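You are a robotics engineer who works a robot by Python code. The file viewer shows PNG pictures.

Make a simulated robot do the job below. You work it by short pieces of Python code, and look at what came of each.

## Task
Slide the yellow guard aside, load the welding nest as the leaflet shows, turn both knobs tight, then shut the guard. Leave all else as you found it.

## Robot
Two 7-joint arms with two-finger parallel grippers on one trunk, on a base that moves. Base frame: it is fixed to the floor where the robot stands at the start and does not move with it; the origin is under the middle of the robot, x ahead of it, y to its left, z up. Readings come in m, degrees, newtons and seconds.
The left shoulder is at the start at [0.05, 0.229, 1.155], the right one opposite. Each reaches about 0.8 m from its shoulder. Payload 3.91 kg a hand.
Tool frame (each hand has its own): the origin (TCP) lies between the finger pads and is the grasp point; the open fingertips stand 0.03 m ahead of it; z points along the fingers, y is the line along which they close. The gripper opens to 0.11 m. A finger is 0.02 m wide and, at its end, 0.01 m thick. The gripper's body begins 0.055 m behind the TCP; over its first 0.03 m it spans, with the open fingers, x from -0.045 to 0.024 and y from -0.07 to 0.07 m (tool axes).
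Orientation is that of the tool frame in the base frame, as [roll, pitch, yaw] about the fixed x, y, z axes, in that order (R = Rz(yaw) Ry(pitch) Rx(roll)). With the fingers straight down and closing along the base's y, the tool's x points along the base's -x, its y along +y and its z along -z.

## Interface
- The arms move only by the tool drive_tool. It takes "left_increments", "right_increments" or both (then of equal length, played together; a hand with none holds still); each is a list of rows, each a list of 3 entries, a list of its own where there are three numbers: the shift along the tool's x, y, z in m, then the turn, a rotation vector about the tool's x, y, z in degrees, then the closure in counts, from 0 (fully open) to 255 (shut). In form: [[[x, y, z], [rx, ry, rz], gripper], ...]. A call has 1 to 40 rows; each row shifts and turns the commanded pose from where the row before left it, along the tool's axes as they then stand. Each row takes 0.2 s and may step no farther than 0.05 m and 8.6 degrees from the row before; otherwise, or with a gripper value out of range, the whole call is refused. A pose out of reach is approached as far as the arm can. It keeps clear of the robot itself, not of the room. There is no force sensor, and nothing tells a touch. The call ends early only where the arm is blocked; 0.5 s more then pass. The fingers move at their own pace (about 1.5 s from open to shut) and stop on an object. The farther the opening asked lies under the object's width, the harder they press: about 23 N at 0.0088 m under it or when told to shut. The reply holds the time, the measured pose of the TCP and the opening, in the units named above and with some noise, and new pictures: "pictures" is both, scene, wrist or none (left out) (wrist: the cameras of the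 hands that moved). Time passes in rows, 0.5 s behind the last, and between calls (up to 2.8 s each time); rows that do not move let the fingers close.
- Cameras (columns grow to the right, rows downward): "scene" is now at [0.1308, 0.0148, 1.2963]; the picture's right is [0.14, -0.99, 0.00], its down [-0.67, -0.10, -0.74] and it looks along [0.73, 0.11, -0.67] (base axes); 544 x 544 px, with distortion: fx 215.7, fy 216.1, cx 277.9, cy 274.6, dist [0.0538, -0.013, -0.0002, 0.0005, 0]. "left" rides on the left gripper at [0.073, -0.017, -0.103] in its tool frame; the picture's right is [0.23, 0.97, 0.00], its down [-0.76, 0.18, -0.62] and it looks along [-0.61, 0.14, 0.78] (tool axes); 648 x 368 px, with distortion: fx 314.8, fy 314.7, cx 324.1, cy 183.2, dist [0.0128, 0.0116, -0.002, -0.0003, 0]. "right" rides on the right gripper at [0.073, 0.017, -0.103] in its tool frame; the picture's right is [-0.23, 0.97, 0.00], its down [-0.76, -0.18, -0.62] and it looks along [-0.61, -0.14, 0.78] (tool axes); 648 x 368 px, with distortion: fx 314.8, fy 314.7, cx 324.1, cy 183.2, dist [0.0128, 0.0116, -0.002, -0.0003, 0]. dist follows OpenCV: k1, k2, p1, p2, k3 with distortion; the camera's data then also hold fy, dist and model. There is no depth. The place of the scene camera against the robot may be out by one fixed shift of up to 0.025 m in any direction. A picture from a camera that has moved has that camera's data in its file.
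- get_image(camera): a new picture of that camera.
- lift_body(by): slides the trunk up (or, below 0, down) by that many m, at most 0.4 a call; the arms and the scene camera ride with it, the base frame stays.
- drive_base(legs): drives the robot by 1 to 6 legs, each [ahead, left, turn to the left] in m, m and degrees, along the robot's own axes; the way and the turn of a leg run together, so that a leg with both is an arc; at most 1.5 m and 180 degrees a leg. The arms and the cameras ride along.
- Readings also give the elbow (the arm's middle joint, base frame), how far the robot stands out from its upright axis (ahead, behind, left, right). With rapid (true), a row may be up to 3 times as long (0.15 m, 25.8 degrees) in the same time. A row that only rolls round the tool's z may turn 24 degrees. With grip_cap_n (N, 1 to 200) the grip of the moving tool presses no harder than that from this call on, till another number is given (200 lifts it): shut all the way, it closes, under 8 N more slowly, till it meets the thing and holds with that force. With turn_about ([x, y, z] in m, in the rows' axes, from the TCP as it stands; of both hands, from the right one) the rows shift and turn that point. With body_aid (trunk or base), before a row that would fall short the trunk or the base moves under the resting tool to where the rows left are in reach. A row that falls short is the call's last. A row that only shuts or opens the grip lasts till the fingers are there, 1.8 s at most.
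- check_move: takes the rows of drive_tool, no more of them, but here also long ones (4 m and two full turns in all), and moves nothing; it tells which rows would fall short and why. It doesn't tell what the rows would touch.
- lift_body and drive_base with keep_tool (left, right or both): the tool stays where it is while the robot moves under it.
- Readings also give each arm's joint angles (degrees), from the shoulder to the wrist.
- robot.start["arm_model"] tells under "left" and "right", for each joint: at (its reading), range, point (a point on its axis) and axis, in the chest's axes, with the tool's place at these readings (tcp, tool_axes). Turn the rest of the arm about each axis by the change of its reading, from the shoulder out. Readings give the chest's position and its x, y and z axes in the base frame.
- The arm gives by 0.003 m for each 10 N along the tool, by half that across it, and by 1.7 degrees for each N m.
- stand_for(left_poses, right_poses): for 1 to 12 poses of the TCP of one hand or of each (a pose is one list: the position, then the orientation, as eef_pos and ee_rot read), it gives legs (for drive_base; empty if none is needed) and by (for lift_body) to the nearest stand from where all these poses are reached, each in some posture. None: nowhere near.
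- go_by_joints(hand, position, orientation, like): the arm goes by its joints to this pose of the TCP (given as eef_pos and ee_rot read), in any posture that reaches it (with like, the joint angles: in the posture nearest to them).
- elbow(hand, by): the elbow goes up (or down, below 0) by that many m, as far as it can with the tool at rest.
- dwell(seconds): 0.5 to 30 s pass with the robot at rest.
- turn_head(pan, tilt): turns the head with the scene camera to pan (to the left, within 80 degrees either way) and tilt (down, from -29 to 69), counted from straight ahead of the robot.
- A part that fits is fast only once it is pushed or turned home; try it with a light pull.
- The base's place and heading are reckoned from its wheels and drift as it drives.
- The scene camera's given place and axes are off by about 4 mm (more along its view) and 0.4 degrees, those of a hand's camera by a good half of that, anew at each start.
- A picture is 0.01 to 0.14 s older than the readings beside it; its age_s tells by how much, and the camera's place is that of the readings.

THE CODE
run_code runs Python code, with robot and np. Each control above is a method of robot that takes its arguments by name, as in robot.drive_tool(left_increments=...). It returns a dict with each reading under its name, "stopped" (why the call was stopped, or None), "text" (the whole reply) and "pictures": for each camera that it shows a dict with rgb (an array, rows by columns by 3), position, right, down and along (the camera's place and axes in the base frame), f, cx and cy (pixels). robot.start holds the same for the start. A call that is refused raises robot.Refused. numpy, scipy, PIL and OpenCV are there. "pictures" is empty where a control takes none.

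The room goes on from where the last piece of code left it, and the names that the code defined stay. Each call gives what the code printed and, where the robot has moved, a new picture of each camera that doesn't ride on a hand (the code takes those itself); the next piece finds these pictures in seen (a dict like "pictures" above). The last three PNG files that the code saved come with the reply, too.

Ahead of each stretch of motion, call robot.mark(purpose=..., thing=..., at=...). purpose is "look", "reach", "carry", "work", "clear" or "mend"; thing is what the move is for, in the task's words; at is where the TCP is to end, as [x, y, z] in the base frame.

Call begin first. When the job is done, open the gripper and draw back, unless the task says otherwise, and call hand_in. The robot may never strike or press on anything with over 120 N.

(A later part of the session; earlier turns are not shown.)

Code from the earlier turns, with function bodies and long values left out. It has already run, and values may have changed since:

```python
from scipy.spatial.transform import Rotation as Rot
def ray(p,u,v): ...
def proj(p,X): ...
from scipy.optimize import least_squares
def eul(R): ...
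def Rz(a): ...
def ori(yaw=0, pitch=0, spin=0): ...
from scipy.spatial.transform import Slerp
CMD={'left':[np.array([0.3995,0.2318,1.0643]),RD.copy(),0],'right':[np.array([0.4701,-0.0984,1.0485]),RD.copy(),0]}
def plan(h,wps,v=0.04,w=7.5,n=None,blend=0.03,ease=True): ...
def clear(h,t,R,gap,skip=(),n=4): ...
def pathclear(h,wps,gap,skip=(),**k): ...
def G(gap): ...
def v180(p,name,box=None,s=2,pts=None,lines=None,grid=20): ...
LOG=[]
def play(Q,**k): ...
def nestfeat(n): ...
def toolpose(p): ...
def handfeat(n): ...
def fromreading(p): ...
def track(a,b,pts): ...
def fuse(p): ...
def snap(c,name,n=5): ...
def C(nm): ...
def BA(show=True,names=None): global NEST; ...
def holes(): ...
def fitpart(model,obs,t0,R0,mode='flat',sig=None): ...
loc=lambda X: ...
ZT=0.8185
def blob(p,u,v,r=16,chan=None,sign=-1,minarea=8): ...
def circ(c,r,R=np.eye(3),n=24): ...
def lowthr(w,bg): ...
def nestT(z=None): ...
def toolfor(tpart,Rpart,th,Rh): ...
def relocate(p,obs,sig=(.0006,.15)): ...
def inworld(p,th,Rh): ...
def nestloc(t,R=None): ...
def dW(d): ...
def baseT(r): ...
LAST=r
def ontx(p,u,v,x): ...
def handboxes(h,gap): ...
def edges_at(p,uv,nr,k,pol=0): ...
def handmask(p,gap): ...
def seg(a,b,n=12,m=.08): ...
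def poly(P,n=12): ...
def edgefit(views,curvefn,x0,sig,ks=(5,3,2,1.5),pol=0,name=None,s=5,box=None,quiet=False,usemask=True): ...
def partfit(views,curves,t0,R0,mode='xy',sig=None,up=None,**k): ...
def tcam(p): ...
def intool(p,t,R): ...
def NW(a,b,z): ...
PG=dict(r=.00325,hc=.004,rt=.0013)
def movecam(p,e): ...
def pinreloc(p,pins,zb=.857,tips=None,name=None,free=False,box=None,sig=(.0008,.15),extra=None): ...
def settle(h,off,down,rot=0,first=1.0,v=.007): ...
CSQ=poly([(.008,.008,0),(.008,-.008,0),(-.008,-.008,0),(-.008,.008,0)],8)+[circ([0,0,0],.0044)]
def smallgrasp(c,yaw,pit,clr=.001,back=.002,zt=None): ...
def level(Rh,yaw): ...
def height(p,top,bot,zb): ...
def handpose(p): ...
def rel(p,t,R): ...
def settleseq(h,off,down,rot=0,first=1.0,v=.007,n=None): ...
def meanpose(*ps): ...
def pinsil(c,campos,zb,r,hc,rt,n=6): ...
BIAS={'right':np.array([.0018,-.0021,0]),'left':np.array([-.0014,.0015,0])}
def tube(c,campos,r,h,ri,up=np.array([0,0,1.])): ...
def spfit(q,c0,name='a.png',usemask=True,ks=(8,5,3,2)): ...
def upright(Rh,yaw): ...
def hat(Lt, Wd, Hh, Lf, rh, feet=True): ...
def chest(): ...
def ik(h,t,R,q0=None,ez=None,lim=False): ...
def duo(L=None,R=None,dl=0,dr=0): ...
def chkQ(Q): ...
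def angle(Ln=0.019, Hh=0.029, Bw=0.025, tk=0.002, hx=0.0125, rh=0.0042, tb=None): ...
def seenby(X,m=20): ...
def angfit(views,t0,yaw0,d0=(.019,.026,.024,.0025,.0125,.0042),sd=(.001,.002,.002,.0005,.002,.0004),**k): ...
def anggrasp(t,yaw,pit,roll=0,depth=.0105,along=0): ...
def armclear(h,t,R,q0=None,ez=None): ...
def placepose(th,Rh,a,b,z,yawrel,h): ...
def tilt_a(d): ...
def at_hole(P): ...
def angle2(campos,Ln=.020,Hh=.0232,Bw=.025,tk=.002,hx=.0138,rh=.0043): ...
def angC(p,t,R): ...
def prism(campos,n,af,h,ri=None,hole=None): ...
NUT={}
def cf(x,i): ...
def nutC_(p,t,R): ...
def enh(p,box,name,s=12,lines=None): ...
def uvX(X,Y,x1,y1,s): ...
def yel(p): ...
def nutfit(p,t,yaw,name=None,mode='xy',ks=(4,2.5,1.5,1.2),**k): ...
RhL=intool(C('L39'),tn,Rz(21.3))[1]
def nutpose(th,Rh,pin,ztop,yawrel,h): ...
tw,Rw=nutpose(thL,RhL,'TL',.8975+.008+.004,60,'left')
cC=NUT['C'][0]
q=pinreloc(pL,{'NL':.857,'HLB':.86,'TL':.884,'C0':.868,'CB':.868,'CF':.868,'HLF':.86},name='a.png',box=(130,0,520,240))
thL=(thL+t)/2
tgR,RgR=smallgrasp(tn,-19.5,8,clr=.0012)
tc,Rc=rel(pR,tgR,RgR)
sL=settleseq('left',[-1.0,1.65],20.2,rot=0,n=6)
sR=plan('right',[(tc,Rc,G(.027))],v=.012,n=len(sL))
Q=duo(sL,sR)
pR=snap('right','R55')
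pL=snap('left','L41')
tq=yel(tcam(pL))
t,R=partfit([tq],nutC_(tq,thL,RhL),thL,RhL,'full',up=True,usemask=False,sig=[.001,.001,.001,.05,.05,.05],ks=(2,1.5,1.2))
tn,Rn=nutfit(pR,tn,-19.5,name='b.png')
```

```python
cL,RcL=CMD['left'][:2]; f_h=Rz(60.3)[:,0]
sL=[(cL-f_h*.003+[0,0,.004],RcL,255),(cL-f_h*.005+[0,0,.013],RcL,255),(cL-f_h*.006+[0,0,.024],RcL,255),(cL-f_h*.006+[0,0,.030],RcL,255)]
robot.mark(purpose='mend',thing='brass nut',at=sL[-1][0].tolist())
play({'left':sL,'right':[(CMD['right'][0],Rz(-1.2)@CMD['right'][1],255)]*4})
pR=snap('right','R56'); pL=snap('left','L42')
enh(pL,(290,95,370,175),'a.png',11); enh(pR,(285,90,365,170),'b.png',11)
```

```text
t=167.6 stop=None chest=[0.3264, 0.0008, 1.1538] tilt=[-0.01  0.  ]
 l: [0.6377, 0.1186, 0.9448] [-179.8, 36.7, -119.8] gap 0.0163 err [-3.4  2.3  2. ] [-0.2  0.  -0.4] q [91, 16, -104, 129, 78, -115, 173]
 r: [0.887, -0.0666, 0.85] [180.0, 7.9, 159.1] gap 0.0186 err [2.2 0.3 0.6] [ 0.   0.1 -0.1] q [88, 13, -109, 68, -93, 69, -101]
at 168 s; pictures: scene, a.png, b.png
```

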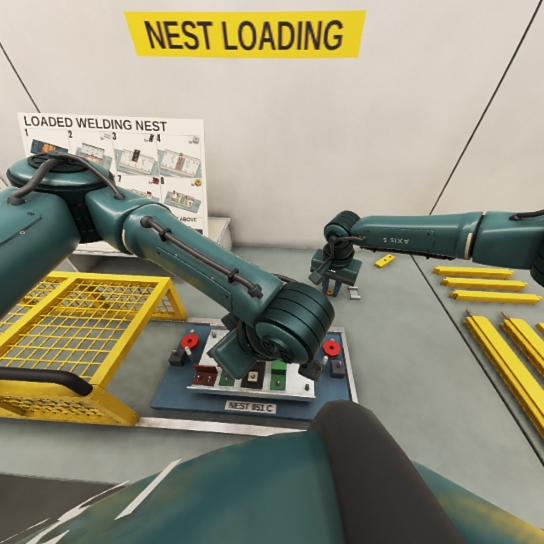

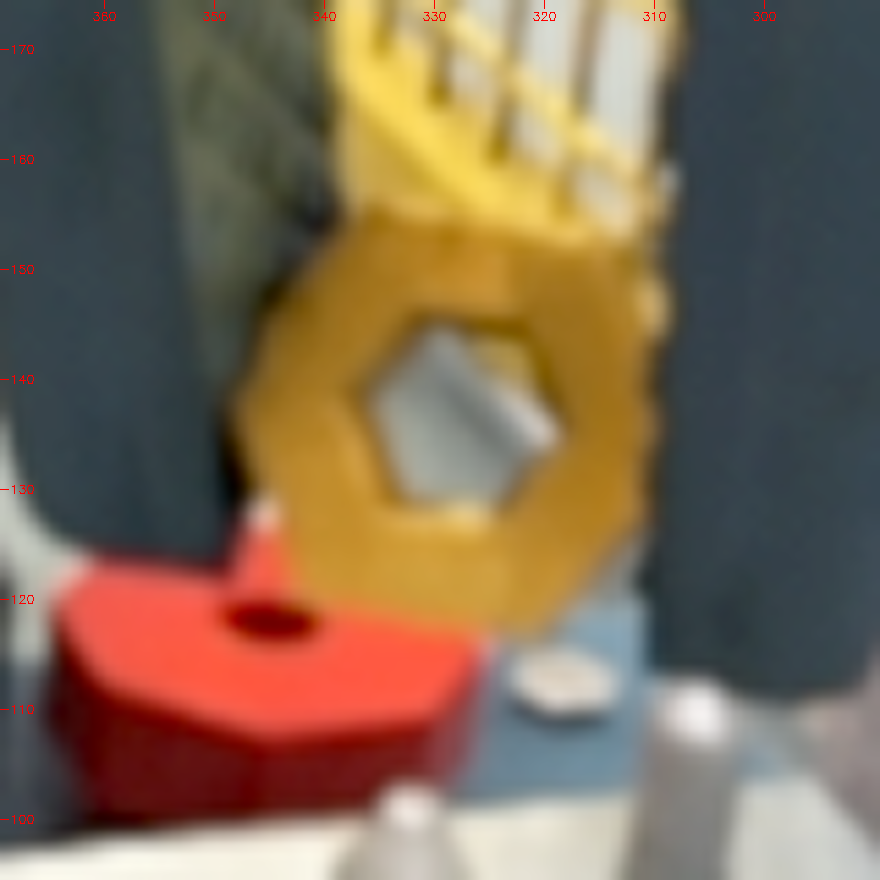

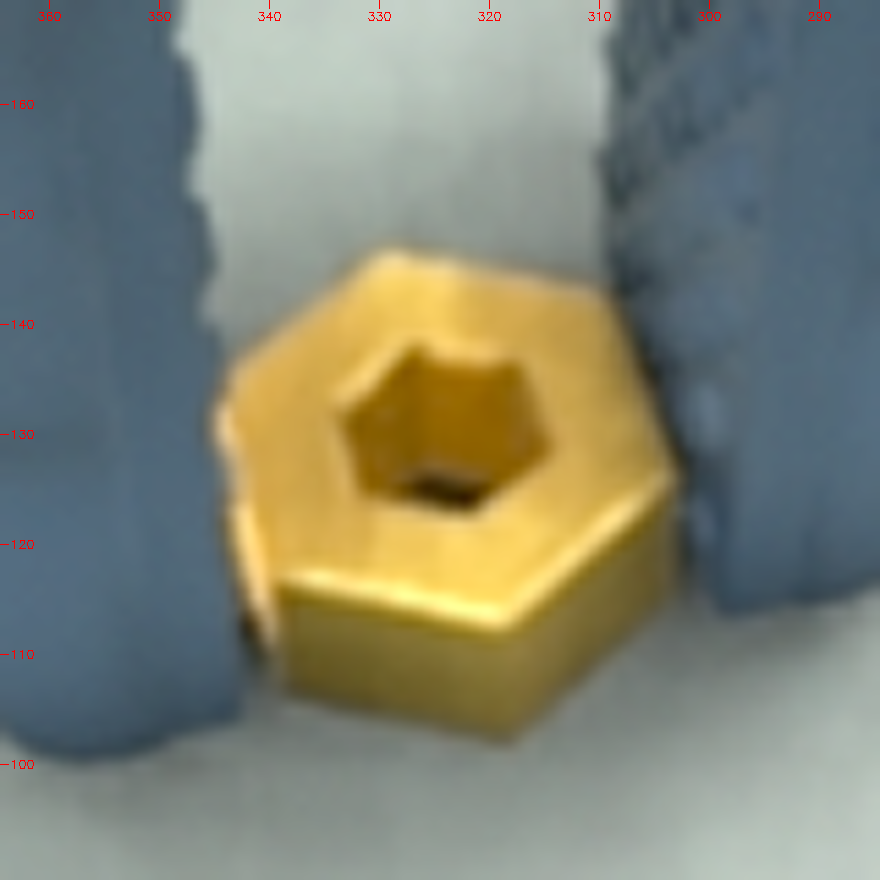

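```python
def hexpnp(p,top,bot,t0,R0,af,h,free='pose',ibot=None,sigR=1.):
    def mod(af,h):
        r=af/2/np.cos(np.pi/6); V=np.array([[r*np.cos(a),r*np.sin(a),0] for a in np.arange(6)*np.pi/3]); return V,V-[0,0,h]
    V,B_=mod(af,h); uv=proj(p,V@R0.T+t0); it=[np.argmin(np.linalg.norm(uv-u,axis=1)) for u in top]
    uv=proj(p,B_@R0.T+t0); ib=[np.argmin(np.linalg.norm(uv-u,axis=1)) for u in bot]
    def P(x):
        if free=='size': return np.array([t0[0]+x[0],t0[1]+x[1],ZT+h+x[4]]),Rz(np.degrees(x[2]))@R0,af+x[3],h+x[4]
        if free=='flat': return t0+x[[0,1,3]],Rz(np.degrees(x[2]))@R0,af,h+x[4]
        return t0+x[:3],Rot.from_rotvec(x[3:6]).as_matrix()@R0,af,h
    def res(x):
        t,R,a_,h_=P(x); V,B_=mod(a_,h_); X=np.vstack([V[it],B_[ib]]) if len(ib) else V[it]
        return np.r_[(proj(p,X@R.T+t)-np.array(list(top)+list(bot))).ravel(),x[3:]/sigR]
    f=least_squares(res,np.zeros(6 if free=='pose' else 5),x_scale=.001); t,R,a_,h_=P(f.x); print(free,t.round(4),eul(R),round(a_,4),round(h_,4),'rms',np.sqrt(np.mean(f.fun**2)).round(2)); return t,R
top=[uvX(X,Y,365,170,11) for X,Y in [(390,250),(612,292),(680,470),(505,628),(272,578),(220,395)]]; bot=[uvX(X,Y,365,170,11) for X,Y in [(680,590),(512,745),(285,692)]]
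hexpnp(pR,top,bot,tn,Rn,.018,.008,'size')
for af in(.017,.018,.019):
    t,R=hexpnp(pR,top,bot,tn,Rn,af,.008,'flat'); print('   in tool',intool(pR,t,R)[0].round(4))
print(CSQ[0][[0,-1]],[ (k,v) for k,v in PG.items()])
print([(l[3]['clock'],l[3]['right_finger_gap']) for l in LOG if .010<l[3]['right_finger_gap']<.0195][:40])
```

```text
size [ 0.8883 -0.0678  0.8267] [0.0, 0.0, -18.74] 0.0171 0.0082 rms 0.32
flat [ 0.8879 -0.0675  0.8274] [0.0, 0.0, -18.74] 0.017 0.0082 rms 0.32
   in tool [ 0.0023 -0.0003  0.0231]
flat [ 0.8922 -0.0701  0.8206] [0.0, 0.0, -18.74] 0.018 0.0087 rms 0.32
   in tool [-0.0017 -0.0012  0.0305]
flat [ 0.8965 -0.0728  0.8138] [0.0, 0.0, -18.74] 0.019 0.0091 rms 0.32
   in tool [-0.0057 -0.0021  0.0379]
[[ 0.008    0.00672  0.     ]
 [ 0.008   -0.00672  0.     ]] [('r', 0.00355), ('hc', 0.004), ('rt', 0.00137)]
[(37.0, 0.0142), (39.8, 0.0142), (43.0, 0.0142), (43.9, 0.0143), (56.7, 0.0159), (92.7, 0.0151), (96.6, 0.0151), (97.8, 0.0151), (103.9, 0.0156), (108.0, 0.0154), (109.3, 0.0154), (115.2, 0.0147), (118.0, 0.0147), (119.9, 0.0147), (126.3, 0.0148), (129.6, 0.0147), (131.3, 0.0145), (152.0, 0.0162), (160.9, 0.0102), (167.6, 0.0186)]
at 168 s; pictures: none, as the robot has not moved
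```

```python
ND=dict(af=.017,h=.0082,ri=.008); ZN=ZT+.0082
tnR,RnR=hexpnp(pR,top,bot,tn,Rn,.017,.008,'flat'); thR,RhR=intool(pR,tnR,RnR)
enh(C('L41'),(295,105,360,170),'a.png',14); p=snap('left','L43',n=12); enh(p,(295,105,360,170),'b.png',14)
```

```text
flat [ 0.8879 -0.0675  0.8274] [0.0, 0.0, -18.74] 0.017 0.0082 rms 0.32
at 168 s; pictures: a.png, b.png
```

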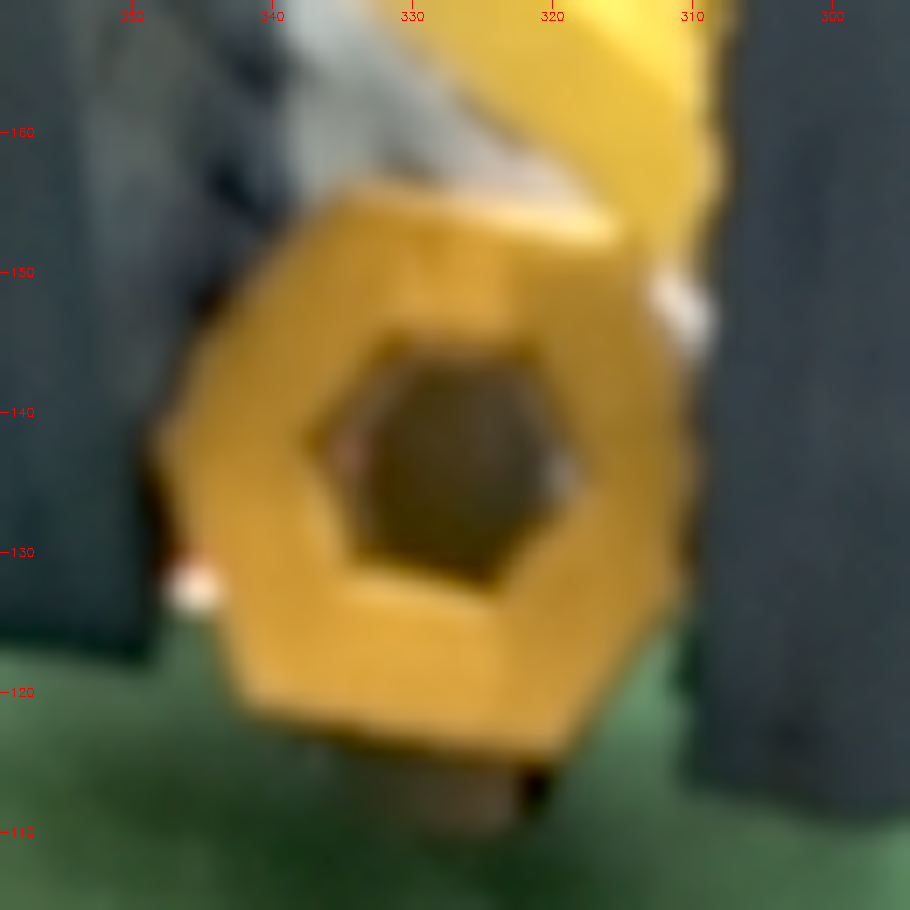

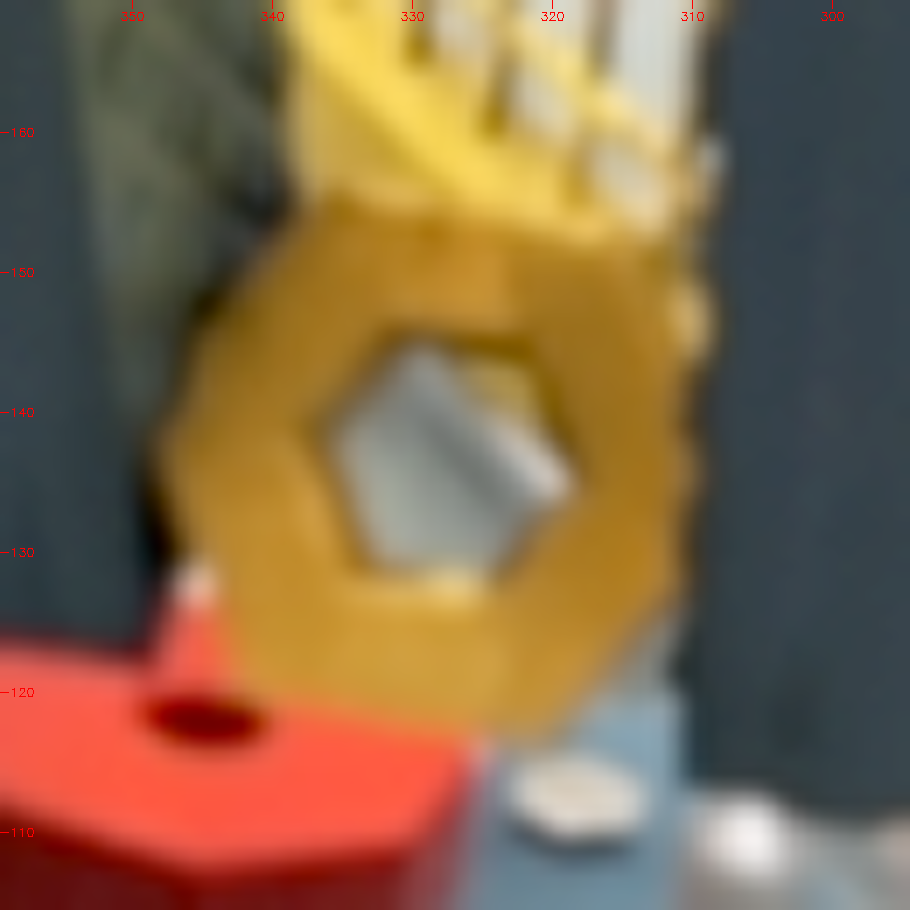

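```python
tq=tcam(C('L41')); topL=[uvX(X,Y,360,170,14) for X,Y in [(150,445),(345,182),(622,228),(558,762),(248,715)]]
o,d=ray(tq,*uvX(447,468,360,170,14)); d=d/np.linalg.norm(d); n_=-d
o2,d2=ray(tq,*topL[0]); ex=d2/np.linalg.norm(d2)-d; ex-=n_*(ex@n_); ex/=np.linalg.norm(ex); R0=np.c_[ex,np.cross(n_,ex),n_]
thL,RhL=hexpnp(tq,topL,[],o+d*.145,R0,.017,.008,'pose',sigR=.03); print('axis',RhL[:,2].round(3),'ray',n_.round(3),'vertex',RhL[:,0].round(3))
for k in range(6):
    tw,Rw=nutpose(thL,RhL,'TL',.9095,60*k,'left'); hy=np.degrees(np.arctan2(-Rw[0,1],Rw[1,1]))
    s=[]
    for ez in(1.06,1.10,1.16):
        q,e,P=ik('left',tw,Rw,[75,55,-85,125,80,-90,np.clip(85+hy,-170,170)],ez); s.append(q.round().astype(int).tolist())
    print(round(hy),tw.round(3),P[5].round(3),s,clear('left',tw-[0,0,.02],Rw,.017,skip=('nest',),n=1))
```

```text
pose [ 0.0058 -0.0001  0.0195] [150.34, 4.09, 82.58] 0.017 0.008 rms 0.69
axis [ 0.483 -0.125 -0.867] ray [ 0.483 -0.126 -0.867] vertex [ 0.129  0.989 -0.071]
-91 [0.651 0.121 0.924] [0.671 0.028 1.088] [[71, 22, -84, 114, 81, -126, 1], [80, 22, -92, 115, 87, -117, 2], [92, 20, -105, 115, 94, -105, 2]] [(51.9, 'tip1', 'table')]
-31 [0.663 0.129 0.924] [0.753 0.1   1.088] [[69, 31, -77, 105, 99, -114, 45], [78, 32, -88, 105, 104, -106, 43], [92, 31, -105, 105, 113, -94, 39]] [(51.9, 'tip1', 'table')]
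29 [0.661 0.144 0.924] [0.731 0.208 1.088] [[62, 50, -69, 115, 103, -90, 89], [74, 52, -84, 115, 108, -82, 87], [93, 51, -107, 115, 117, -70, 82]] [(26.8, 'house', 'guard')]
89 [0.648 0.15  0.924] [0.628 0.242 1.088] [[45, 65, -57, 137, 79, -67, 152], [64, 69, -78, 137, 81, -59, 153], [96, 67, -112, 137, 84, -47, 155]] [(26.0, 'house', 'guard')]
149 [0.636 0.141 0.924] [0.546 0.17  1.088] [[61, 54, -82, 151, 39, -89, 240], [75, 54, -96, 151, 40, -84, 247], [94, 51, -115, 151, 41, -76, 256]] [(40.7, 'house', 'guard')]
-151 [0.638 0.126 0.924] [0.567 0.063 1.088] [[71, 27, -90, 137, 55, -122, -49], [80, 26, -97, 137, 61, -115, -44], [92, 24, -108, 137, 67, -104, -39]] [(51.9, 'tip1', 'table')]
at 168 s; pictures: none, as the robot has not moved
```

```python
thR=np.array([.002,-.0003,.0236])
tw,Rw=nutpose(thL,RhL,'TL',.8975+.0082+.006,120,'left'); print(tw,eul(Rw))
low=min((Rw@[sx*.01,sy*.018,.03]+tw)[2] for sx in(1,-1) for sy in(1,-1)); print('tips low',low)
cL,RcL=CMD['left'][:2]; cR,RcR=CMD['right'][:2]
Rm=Slerp([0,1],Rot.from_matrix([RcL,Rw]))(.5).as_matrix()
WL=[(NW(0,.047,.925)-Rm@thL,Rm,255),(tw+[0,0,.008],Rw,255),(tw,Rw,255)]
twR,RwR=nutpose(thR,RhR,'NR',.8736+.0082+.004,0,'right'); print(twR,eul(RwR))
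WR=[(cR+[-.005,0,.045],RcR,255),(np.array([.76,-.05,.955]),Rz(-10)@RwR,255),(twR+[.012,-.002,.042],RwR,255),(twR,RwR,255)]
print(pathclear('left',WL,.017,skip=('nest',))); print(pathclear('right',WR,.018,skip=('nest',)))
sR=plan('right',WR,blend=.02); sL=plan('left',WL,w=6.5,blend=.01); print(len(sL),len(sR))
Q=duo(sL,sR,0,2); chkQ(Q)
```

```text
[0.66102967 0.14402399 0.92577836] [-171.77, -28.86, -154.62]
tips low 0.892690983109942
[ 0.60902507 -0.00979685  0.90945105] [179.98, 7.9, -178.34]
[(34.3, 21, 'house', 'guard'), (38.6, 21, 'rail', 'guard'), (52.3, 21, 'neck', 'guard'), (74.1, 21, 'tip1', 'table'), (77.5, 21, 'tip-1', 'table')]
[(9.4, 0, 'tip-1', 'table'), (9.4, 0, 'tip1', 'table'), (36.0, 0, 'fin-1', 'table'), (36.0, 0, 'fin1', 'table'), (67.6, 19, 'tip-1', 'rail_f')]
13 11
13 rows: every row is in reach
at 168 s; pictures: scene
```

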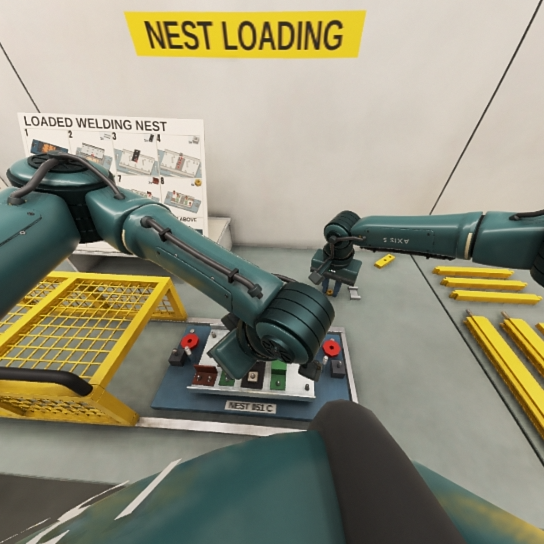

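```python
robot.mark(purpose='mend',thing='brass nut',at=tw.tolist())
play(Q)
pR=snap('right','R57'); pL=snap('left','L44',n=8)
q=pinreloc(pL,{'NL':.857,'HLB':.86,'C0':.868,'CB':.868,'CF':.868,'HLF':.86,'AL1':.86,'AL2':.86},name='a.png',box=(130,0,520,240))
print('left',nestloc(*inworld(q,thL,RhL@Rz(-120))))
enh(pL,(295,105,360,170),'b.png',14)
qR=pinreloc(pR,{'NR':.857,'HRF':.86,'TR':.884,'CF':.868,'AR1':.86,'AR2':.86},name='c.png',box=(180,0,560,240))
print('right',nestloc(*inworld(qR,thR,RhR)))
```

```text
t=170.7 stop=None chest=[0.326, 0.0017, 1.1554] tilt=[-0.01  0.  ]
 l: [0.6575, 0.1445, 0.9263] [-171.4, -28.7, -155.0] gap 0.0163 err [-3.5  0.5  0.5] [-0.2 -0.3 -0.2] q [81, 53, -92, 116, 111, -78, 85]
 r: [0.6115, -0.0091, 0.9088] [180.0, 8.0, -178.4] gap 0.0186 err [ 2.5  0.7 -0.7] [-0.  -0.1 -0.1] q [98, 13, -109, 128, -102, 75, -66]
edgefit n=60 med 0.29 px, within .6: 77%
cam shift [0.44 0.12 0.46] [-0.06  0.   -0.52]
left (array([-0.39, 47.88, 59.63]), array([-0.22, -0.35,  0.29]))
edgefit n=67 med 0.13 px, within .6: 97%
cam shift [-0.32 -0.45 -0.21] [ 0.01 -0.02 -0.09]
right (array([-44.89, -95.96,  31.25]), array([-0.09, -0.07, -0.  ]))
at 171 s; pictures: scene, a.png, b.png, c.png
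```

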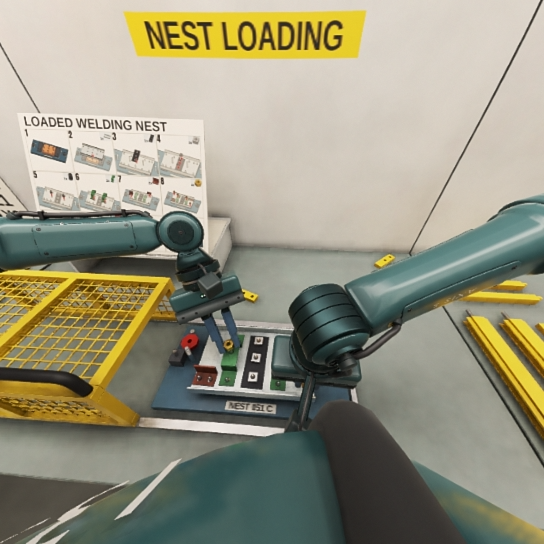

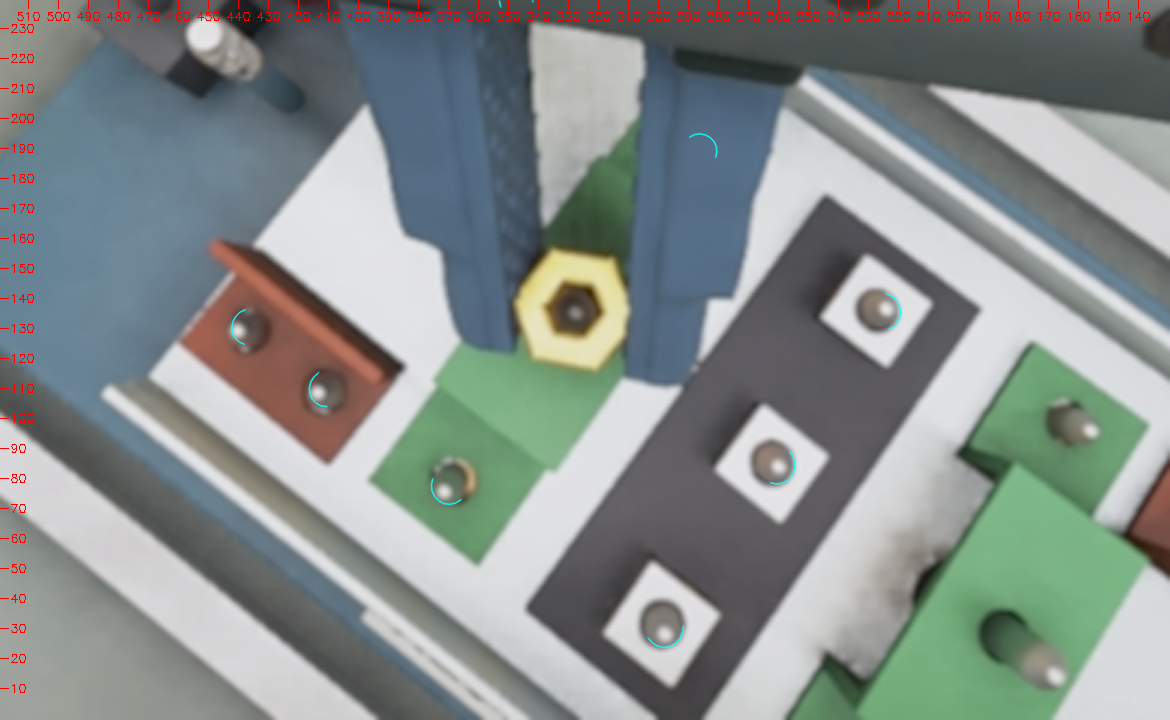

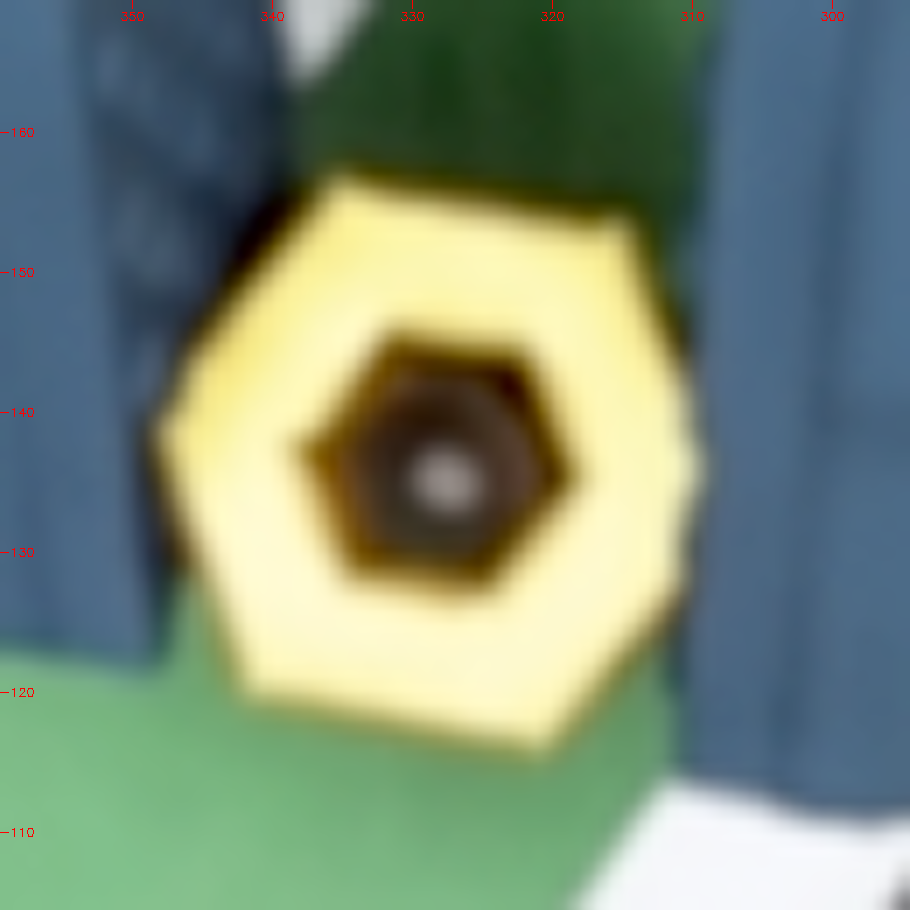

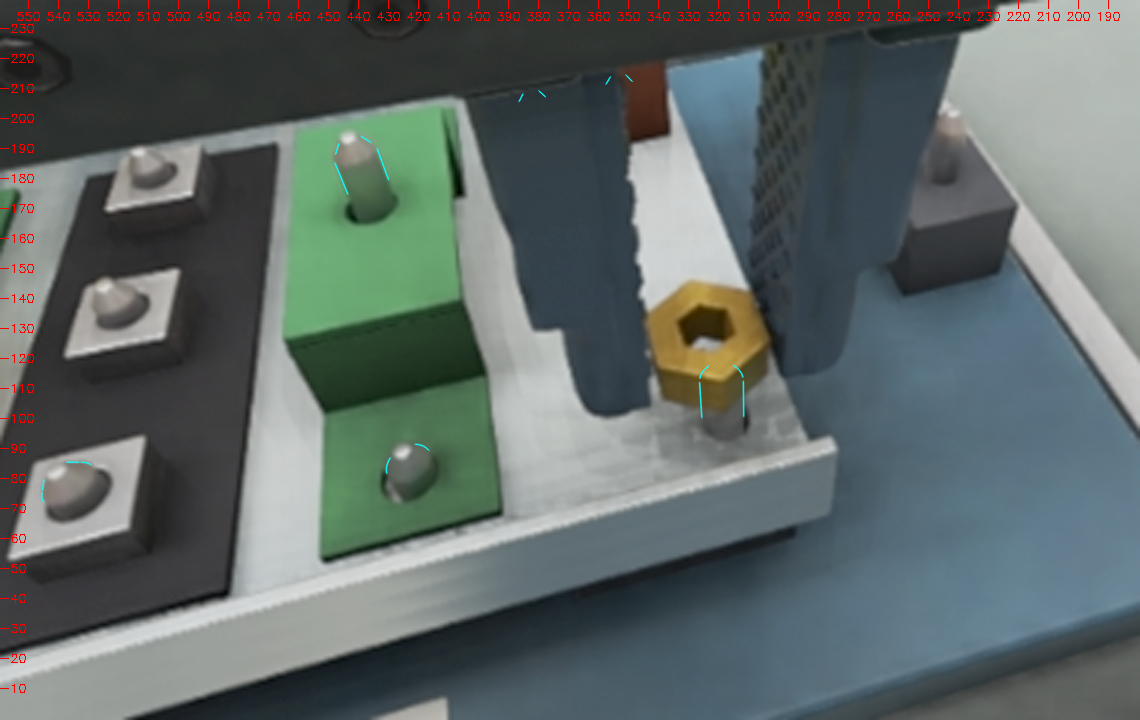

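```python
enh(pR,(285,90,365,170),'b.png',11,lines=[c@inworld(pR,thR,RhR)[1].T+inworld(pR,thR,RhR)[0] for c in nutC_(tcam(pR),thR,RhR)])
tq=tcam(pR); t,R=partfit([tq],nutC_(tq,thR,RhR),thR,RhR,'full',up=True,usemask=False,sig=[.001,.001,.001,.03,.03,.05],ks=(2,1.5,1.2)); print((t-thR)*1000,nestloc(*inworld(qR,t,R)))
```

```text
edgefit n=82 med 0.08 px, within .6: 95%
part [ 0.0022 -0.0002  0.0233] [179.82, -8.68, 177.83]
[ 0.18790274  0.07301908 -0.26749926] (array([-45.11, -95.88,  31.49]), array([-0.54,  0.72, -0.02]))
at 171 s; pictures: b.png
```

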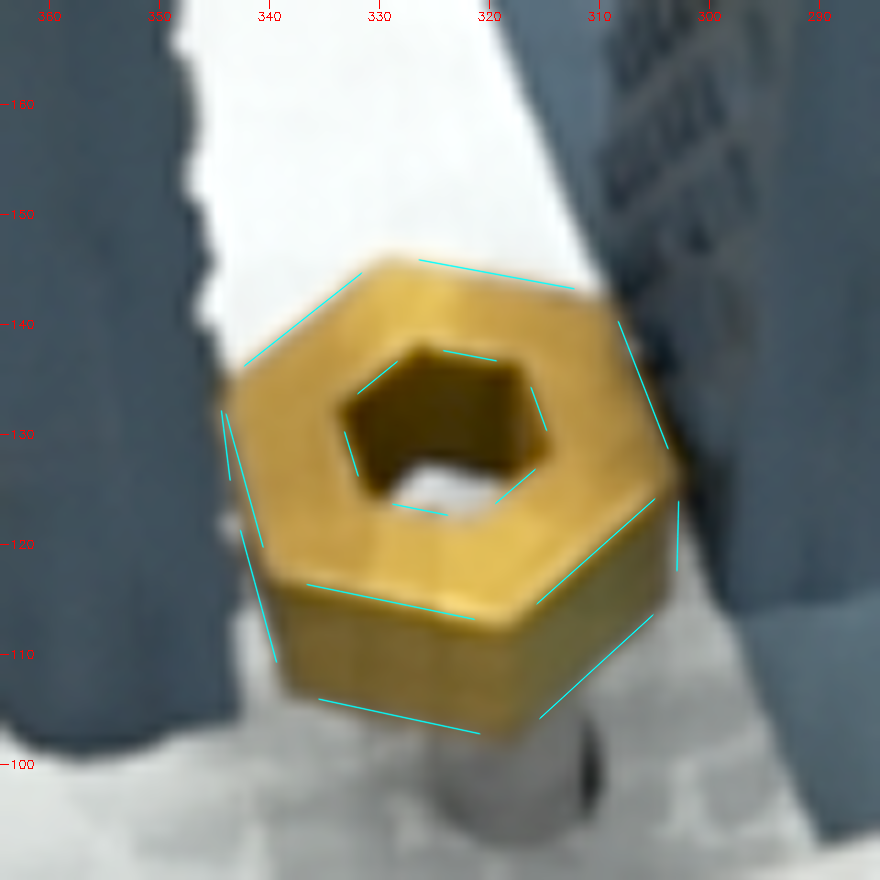

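```python
sL=settleseq('left',[.3,.4],12.8,n=7,first=.5); sR=settleseq('right',[0,2.05],19.3,n=7,first=.3)
robot.mark(purpose='carry',thing='brass nuts',at=sR[-1][0].tolist())
play(duo(sL,sR))
pR=snap('right','R58'); pL=snap('left','L45')
enh(pL,(285,95,370,180),'a.png',10); enh(pR,(285,90,365,170),'b.png',11)
print('left',nestloc(*inworld(pL,thL,RhL@Rz(-120))),'right',nestloc(*inworld(pR,thR,RhR)))
```

```text
t=172.3 stop=None chest=[0.326, 0.0018, 1.1555] tilt=[-0.01  0.01]
 l: [0.658, 0.1459, 0.9139] [-171.7, -28.9, -155.0] gap 0.0163 err [-2.8  2.3  0.9] [-0.1  0.  -0.3] q [80, 52, -92, 115, 110, -77, 85]
 r: [0.6113, -0.0111, 0.8909] [179.9, 8.1, -178.4] gap 0.0186 err [2.1 0.7 0.7] [ 0.1 -0.2 -0.1] q [96, 13, -111, 127, -105, 74, -65]
left (array([-1.02, 47.92, 47.4 ]), array([-0.16,  0.07, -0.31])) right (array([-44.12, -97.42,  13.88]), array([ 0.16, -0.18, -0.04]))
at 172 s; pictures: scene, a.png, b.png
```

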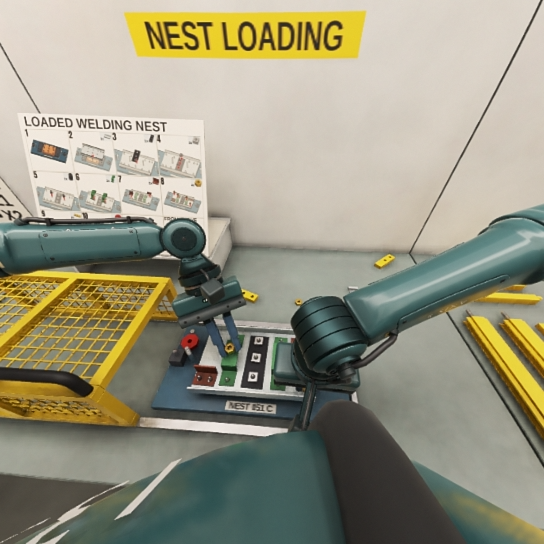

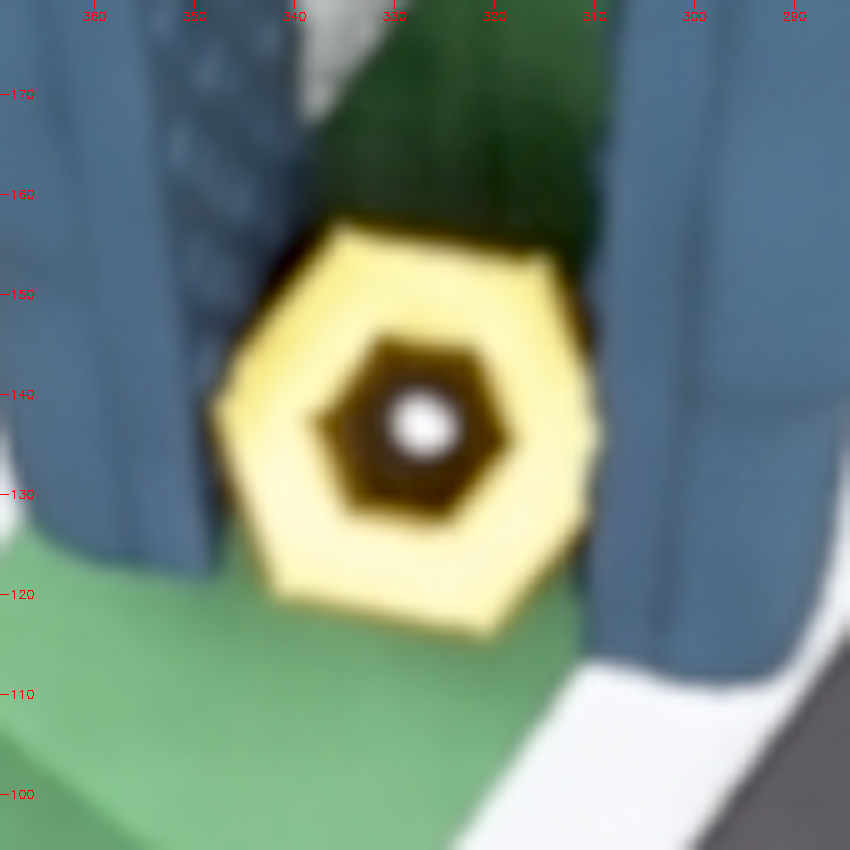

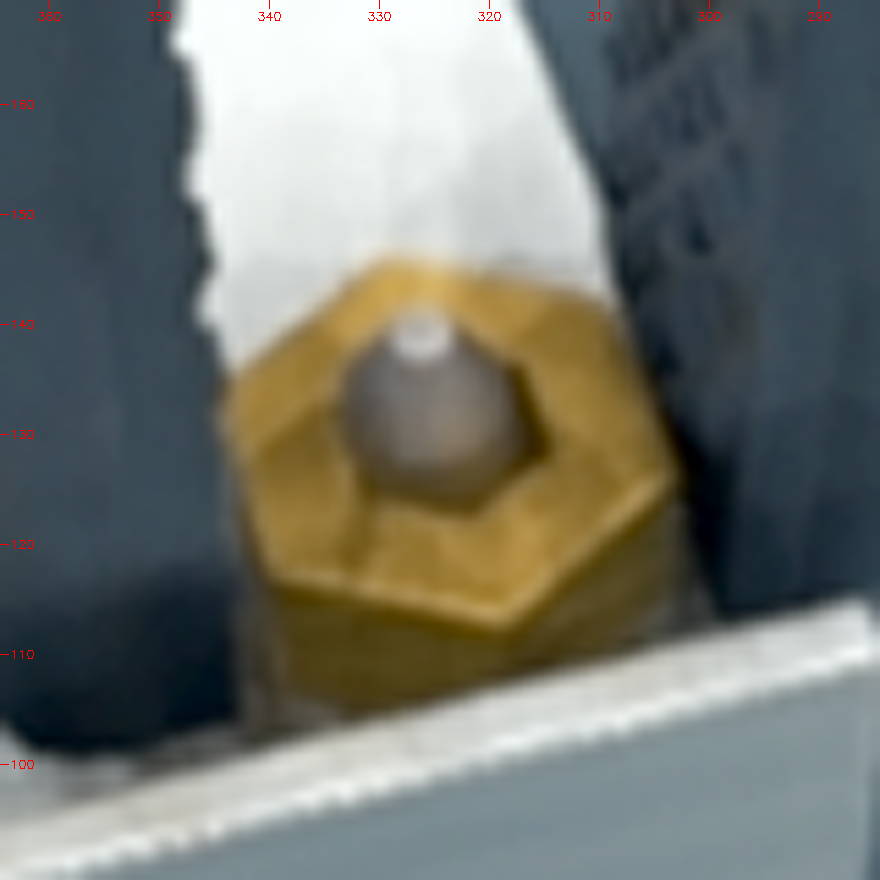

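```python
robot.mark(purpose='clear',thing='brass nuts',at=CMD['right'][0].tolist())
play({'left':[(CMD['left'][0],CMD['left'][1],G(.027))],'right':[(CMD['right'][0],CMD['right'][1],G(.027))]})
pR=snap('right','R59'); pL=snap('left','L46')
enh(pL,(285,95,370,180),'a.png',10); enh(pR,(285,90,365,170),'b.png',11)
```

```text
t=172.9 stop=None chest=[0.326, 0.0015, 1.1554] tilt=[-0.01 -0.01]
 l: [0.6588, 0.1438, 0.9156] [-171.3, -28.9, -155.2] gap 0.0267 err [-2.   0.2  2.6] [-0.4 -0.1 -0.3] q [80, 52, -92, 115, 110, -76, 85]
 r: [0.6106, -0.0129, 0.8914] [179.9, 8.1, -178.4] gap 0.0279 err [ 1.4 -1.1  1.2] [ 0.1 -0.2 -0.1] q [96, 13, -111, 127, -105, 74, -65]
at 173 s; pictures: scene, a.png, b.png
```

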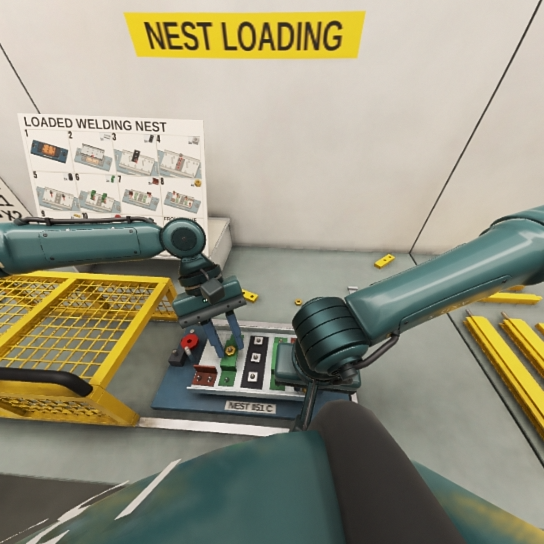

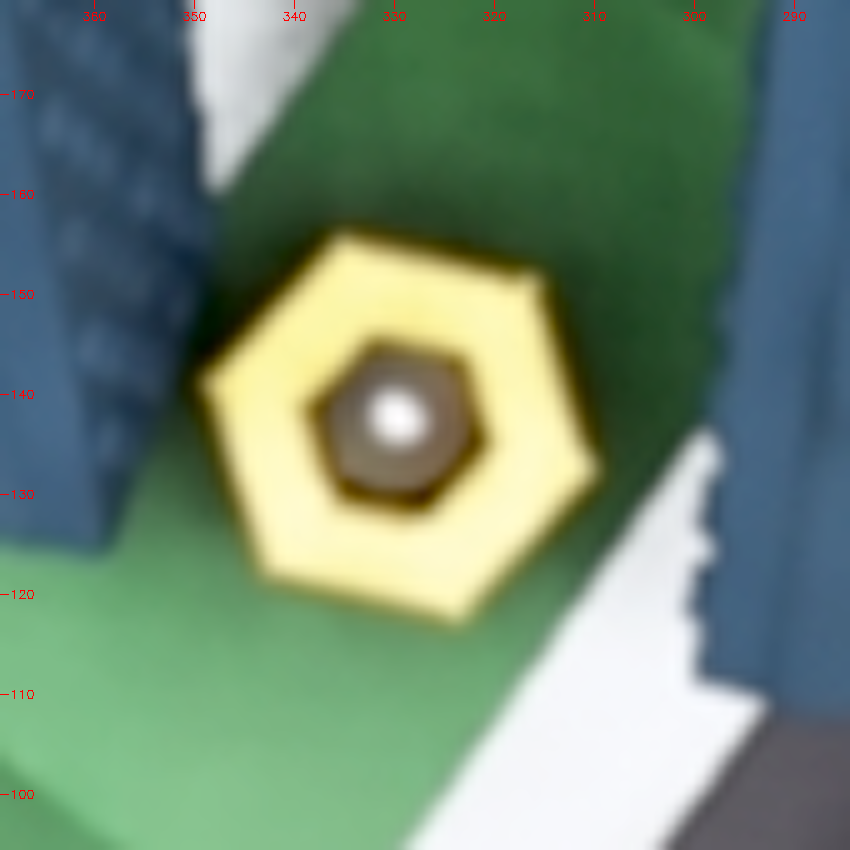

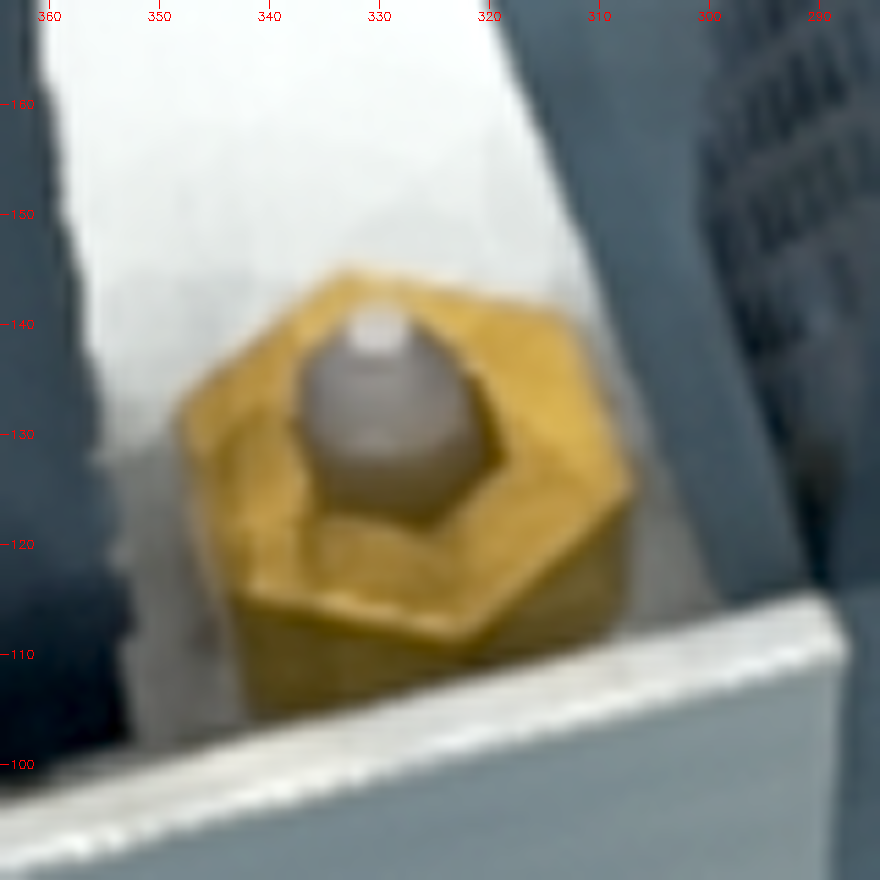

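```python
cL,RcL=CMD['left'][:2]; cR,RcR=CMD['right'][:2]
cD=np.r_[NUT['D'][0][:2],ZN]; tg,Rg=smallgrasp(cD,-24,6,back=.006); pre=tg-.035*Rg[:,2]-BIAS['left']
WL=[(cL+[.004,.002,.035],RcL,G(.027)),(np.array([.76,.08,.95]),ori(0,-10),G(.03)),(pre+[-.012,.005,.02],Rg,G(.03)),(pre,Rg,G(.03))]
WR=[(cR+[0,0,.035],RcR,G(.027)),(cR+[.02,-.04,.06],RcR,G(.03))]
print(pathclear('left',WL,None,skip=('nest',)))
sL=plan('left',WL,blend=.02); sR=plan('right',WR,v=.025,blend=.02); Q=duo(sL,sR); chkQ(Q)
```

```text
[(33.2, 0, 'house', 'guard'), (35.8, 20, 'tip-1', 'table'), (35.8, 20, 'tip1', 'table'), (38.2, 0, 'rail', 'guard'), (50.4, 0, 'neck', 'guard')]
11 rows: every row is in reach
at 173 s; pictures: scene
```

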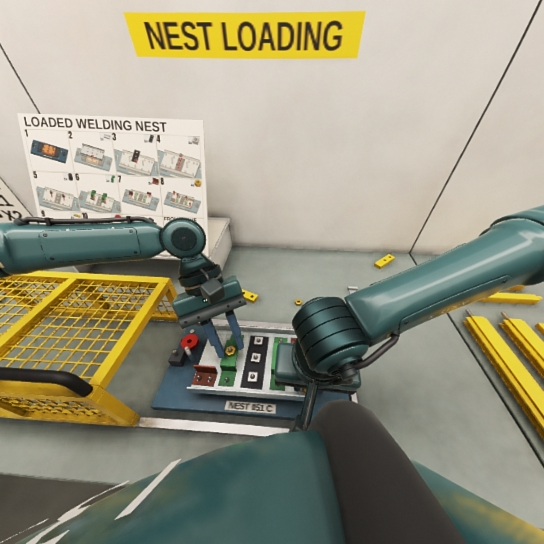

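```python
WR=[(cR+[0,0,.035],RcR,G(.027)),(cR+[.025,-.02,.062],Rz(5)@RcR,G(.03))]
sR=plan('right',WR,v=.025,blend=.02); Q=duo(sL,sR)
robot.mark(purpose='reach',thing='third brass nut',at=pre.tolist())
play(Q)
pL=snap('left','L47')
def nutfit(p,t,yaw,name=None,mode='xy',ks=(4,2.5,1.5,1.2),**k):
    R=Rz(yaw); t=np.array(t,float); q=yel(p)
    t,R=partfit([q],nutC_(p,t,R),t,R,'xy',ks=ks[:2],usemask=False,quiet=True,**k)
    return partfit([p],nutC_(p,t,R),t,R,mode,ks=ks[2:],usemask=False,name=name,**k)
tn,Rn=nutfit(pL,cD,-24,name='b.png'); nutfit(pL,tn,eul(Rn)[2],mode='flat')
v180(pL,'a.png',(100,0,560,240),2)
```

```text
t=175.7 stop=None chest=[0.3269, 0.0017, 1.1541] tilt=[-0.01  0.  ]
 l: [0.8329, 0.0158, 0.8849] [179.9, 6.1, 155.6] gap 0.0293 err [-3.5 -1.1 -0.3] [ 0.  -0.1 -0.4] q [85, 14, -98, 80, 83, -76, 43]
 r: [0.6353, -0.0347, 0.9543] [179.6, 7.8, -173.4] gap 0.0307 err [ 1.1 -2.9  2.1] [ 0.4  0.1 -0. ] q [103, 22, -104, 129, -94, 76, -80]
part [0.8408 0.0162 0.8267] [0.0, 0.0, -22.96]
edgefit n=82 med 0.13 px, within .6: 100%
part [0.8408 0.0164 0.8267] [0.0, 0.0, -22.49]
part [0.8409 0.0163 0.8267] [0.0, 0.0, -23.24]
edgefit n=82 med 0.14 px, within .6: 100%
part [0.841  0.0164 0.8263] [0.0, 0.0, -22.67]
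at 176 s; pictures: scene, b.png, a.png
```

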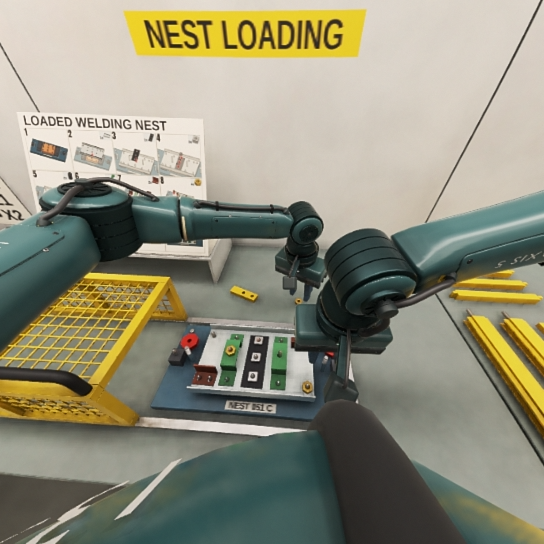

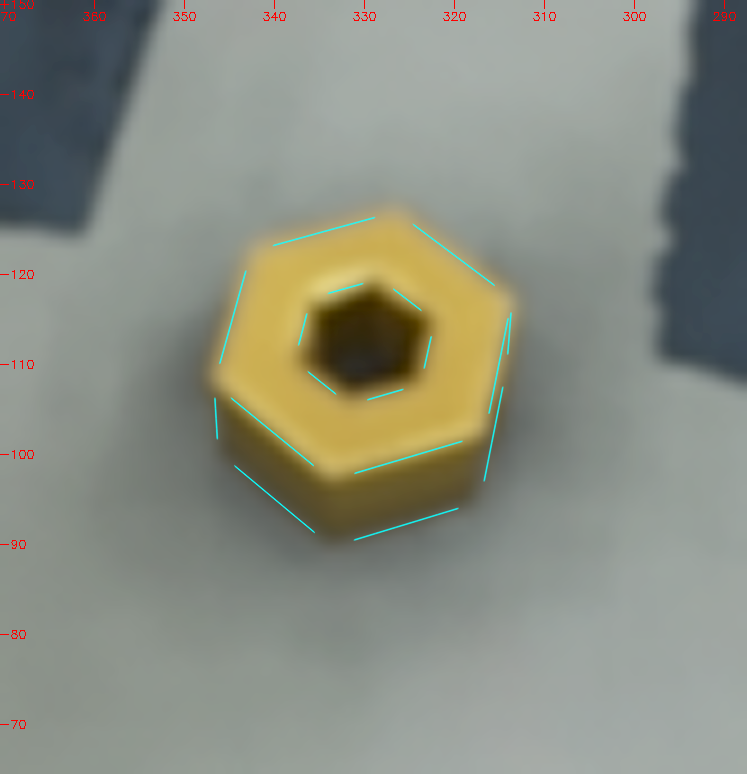

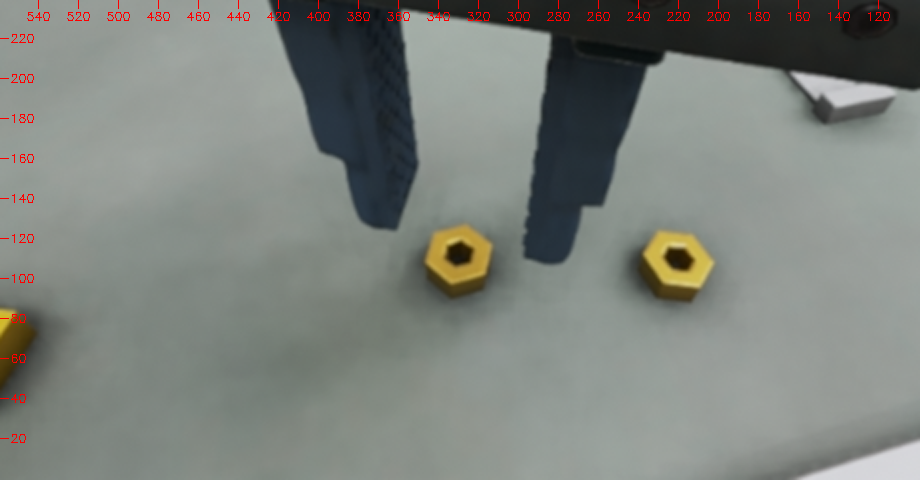

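```python
NUT['B']=nutfit(pL,np.r_[NUT['B'][0][:2],ZN],14)
tg,Rg=smallgrasp(tn,-22.8,6,back=.006,clr=.001); tc,Rc=rel(pL,tg,Rg)
robot.mark(purpose='reach',thing='third brass nut',at=tc.tolist())
sL=plan('left',[(tc,Rc,G(.026))],v=.012); play({'left':sL+[(tc,Rc,G(.026)),(tc,Rc,255)]})
pL=snap('left','L48')
t,R=nutfit(pL,tn,-22.8,name='b.png'); print('table',intool(pL,t,R)[0].round(4))
t2,R2=partfit([pL],nutC_(pL,t,R),t,R,'flat',ks=(1.5,1.2),usemask=False,sig=[.004,.004,.004,.1]); print('size',intool(pL,t2,R2)[0].round(4))
enh(pL,(290,90,370,170),'a.png',11)
```

```text
part [ 0.8283 -0.0443  0.8267] [0.0, 0.0, 13.11]
edgefit n=76 med 0.10 px, within .6: 100%
part [ 0.828  -0.0441  0.8267] [0.0, 0.0, 11.67]
t=177.3 stop=None chest=[0.327, 0.0017, 1.1541] tilt=[0. 0.]
 l: [0.837, 0.0156, 0.8502] [180.0, 6.0, 157.1] gap 0.0187 err [-5.1 -2.3 -0.9] [ 0.  -0.1 -0.4] q [82, 13, -99, 77, 80, -73, 43]
 r: [0.6354, -0.0347, 0.9542] [179.6, 7.8, -173.4] gap 0.0307 err [ 1.2 -2.9  2. ] [ 0.4  0.1 -0. ] q [103, 22, -104, 129, -94, 76, -80]
part [0.8408 0.0147 0.8267] [0.0, 0.0, -23.17]
edgefit n=82 med 0.15 px, within .6: 99%
part [0.8408 0.0146 0.8267] [0.0, 0.0, -21.76]
table [-0.0011  0.0004  0.0241]
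edgefit n=82 med 0.15 px, within .6: 99%
part [0.8407 0.0146 0.8268] [0.0, 0.0, -21.33]
size [-0.001   0.0004  0.0239]
at 177 s; pictures: scene, b.png, a.png
```

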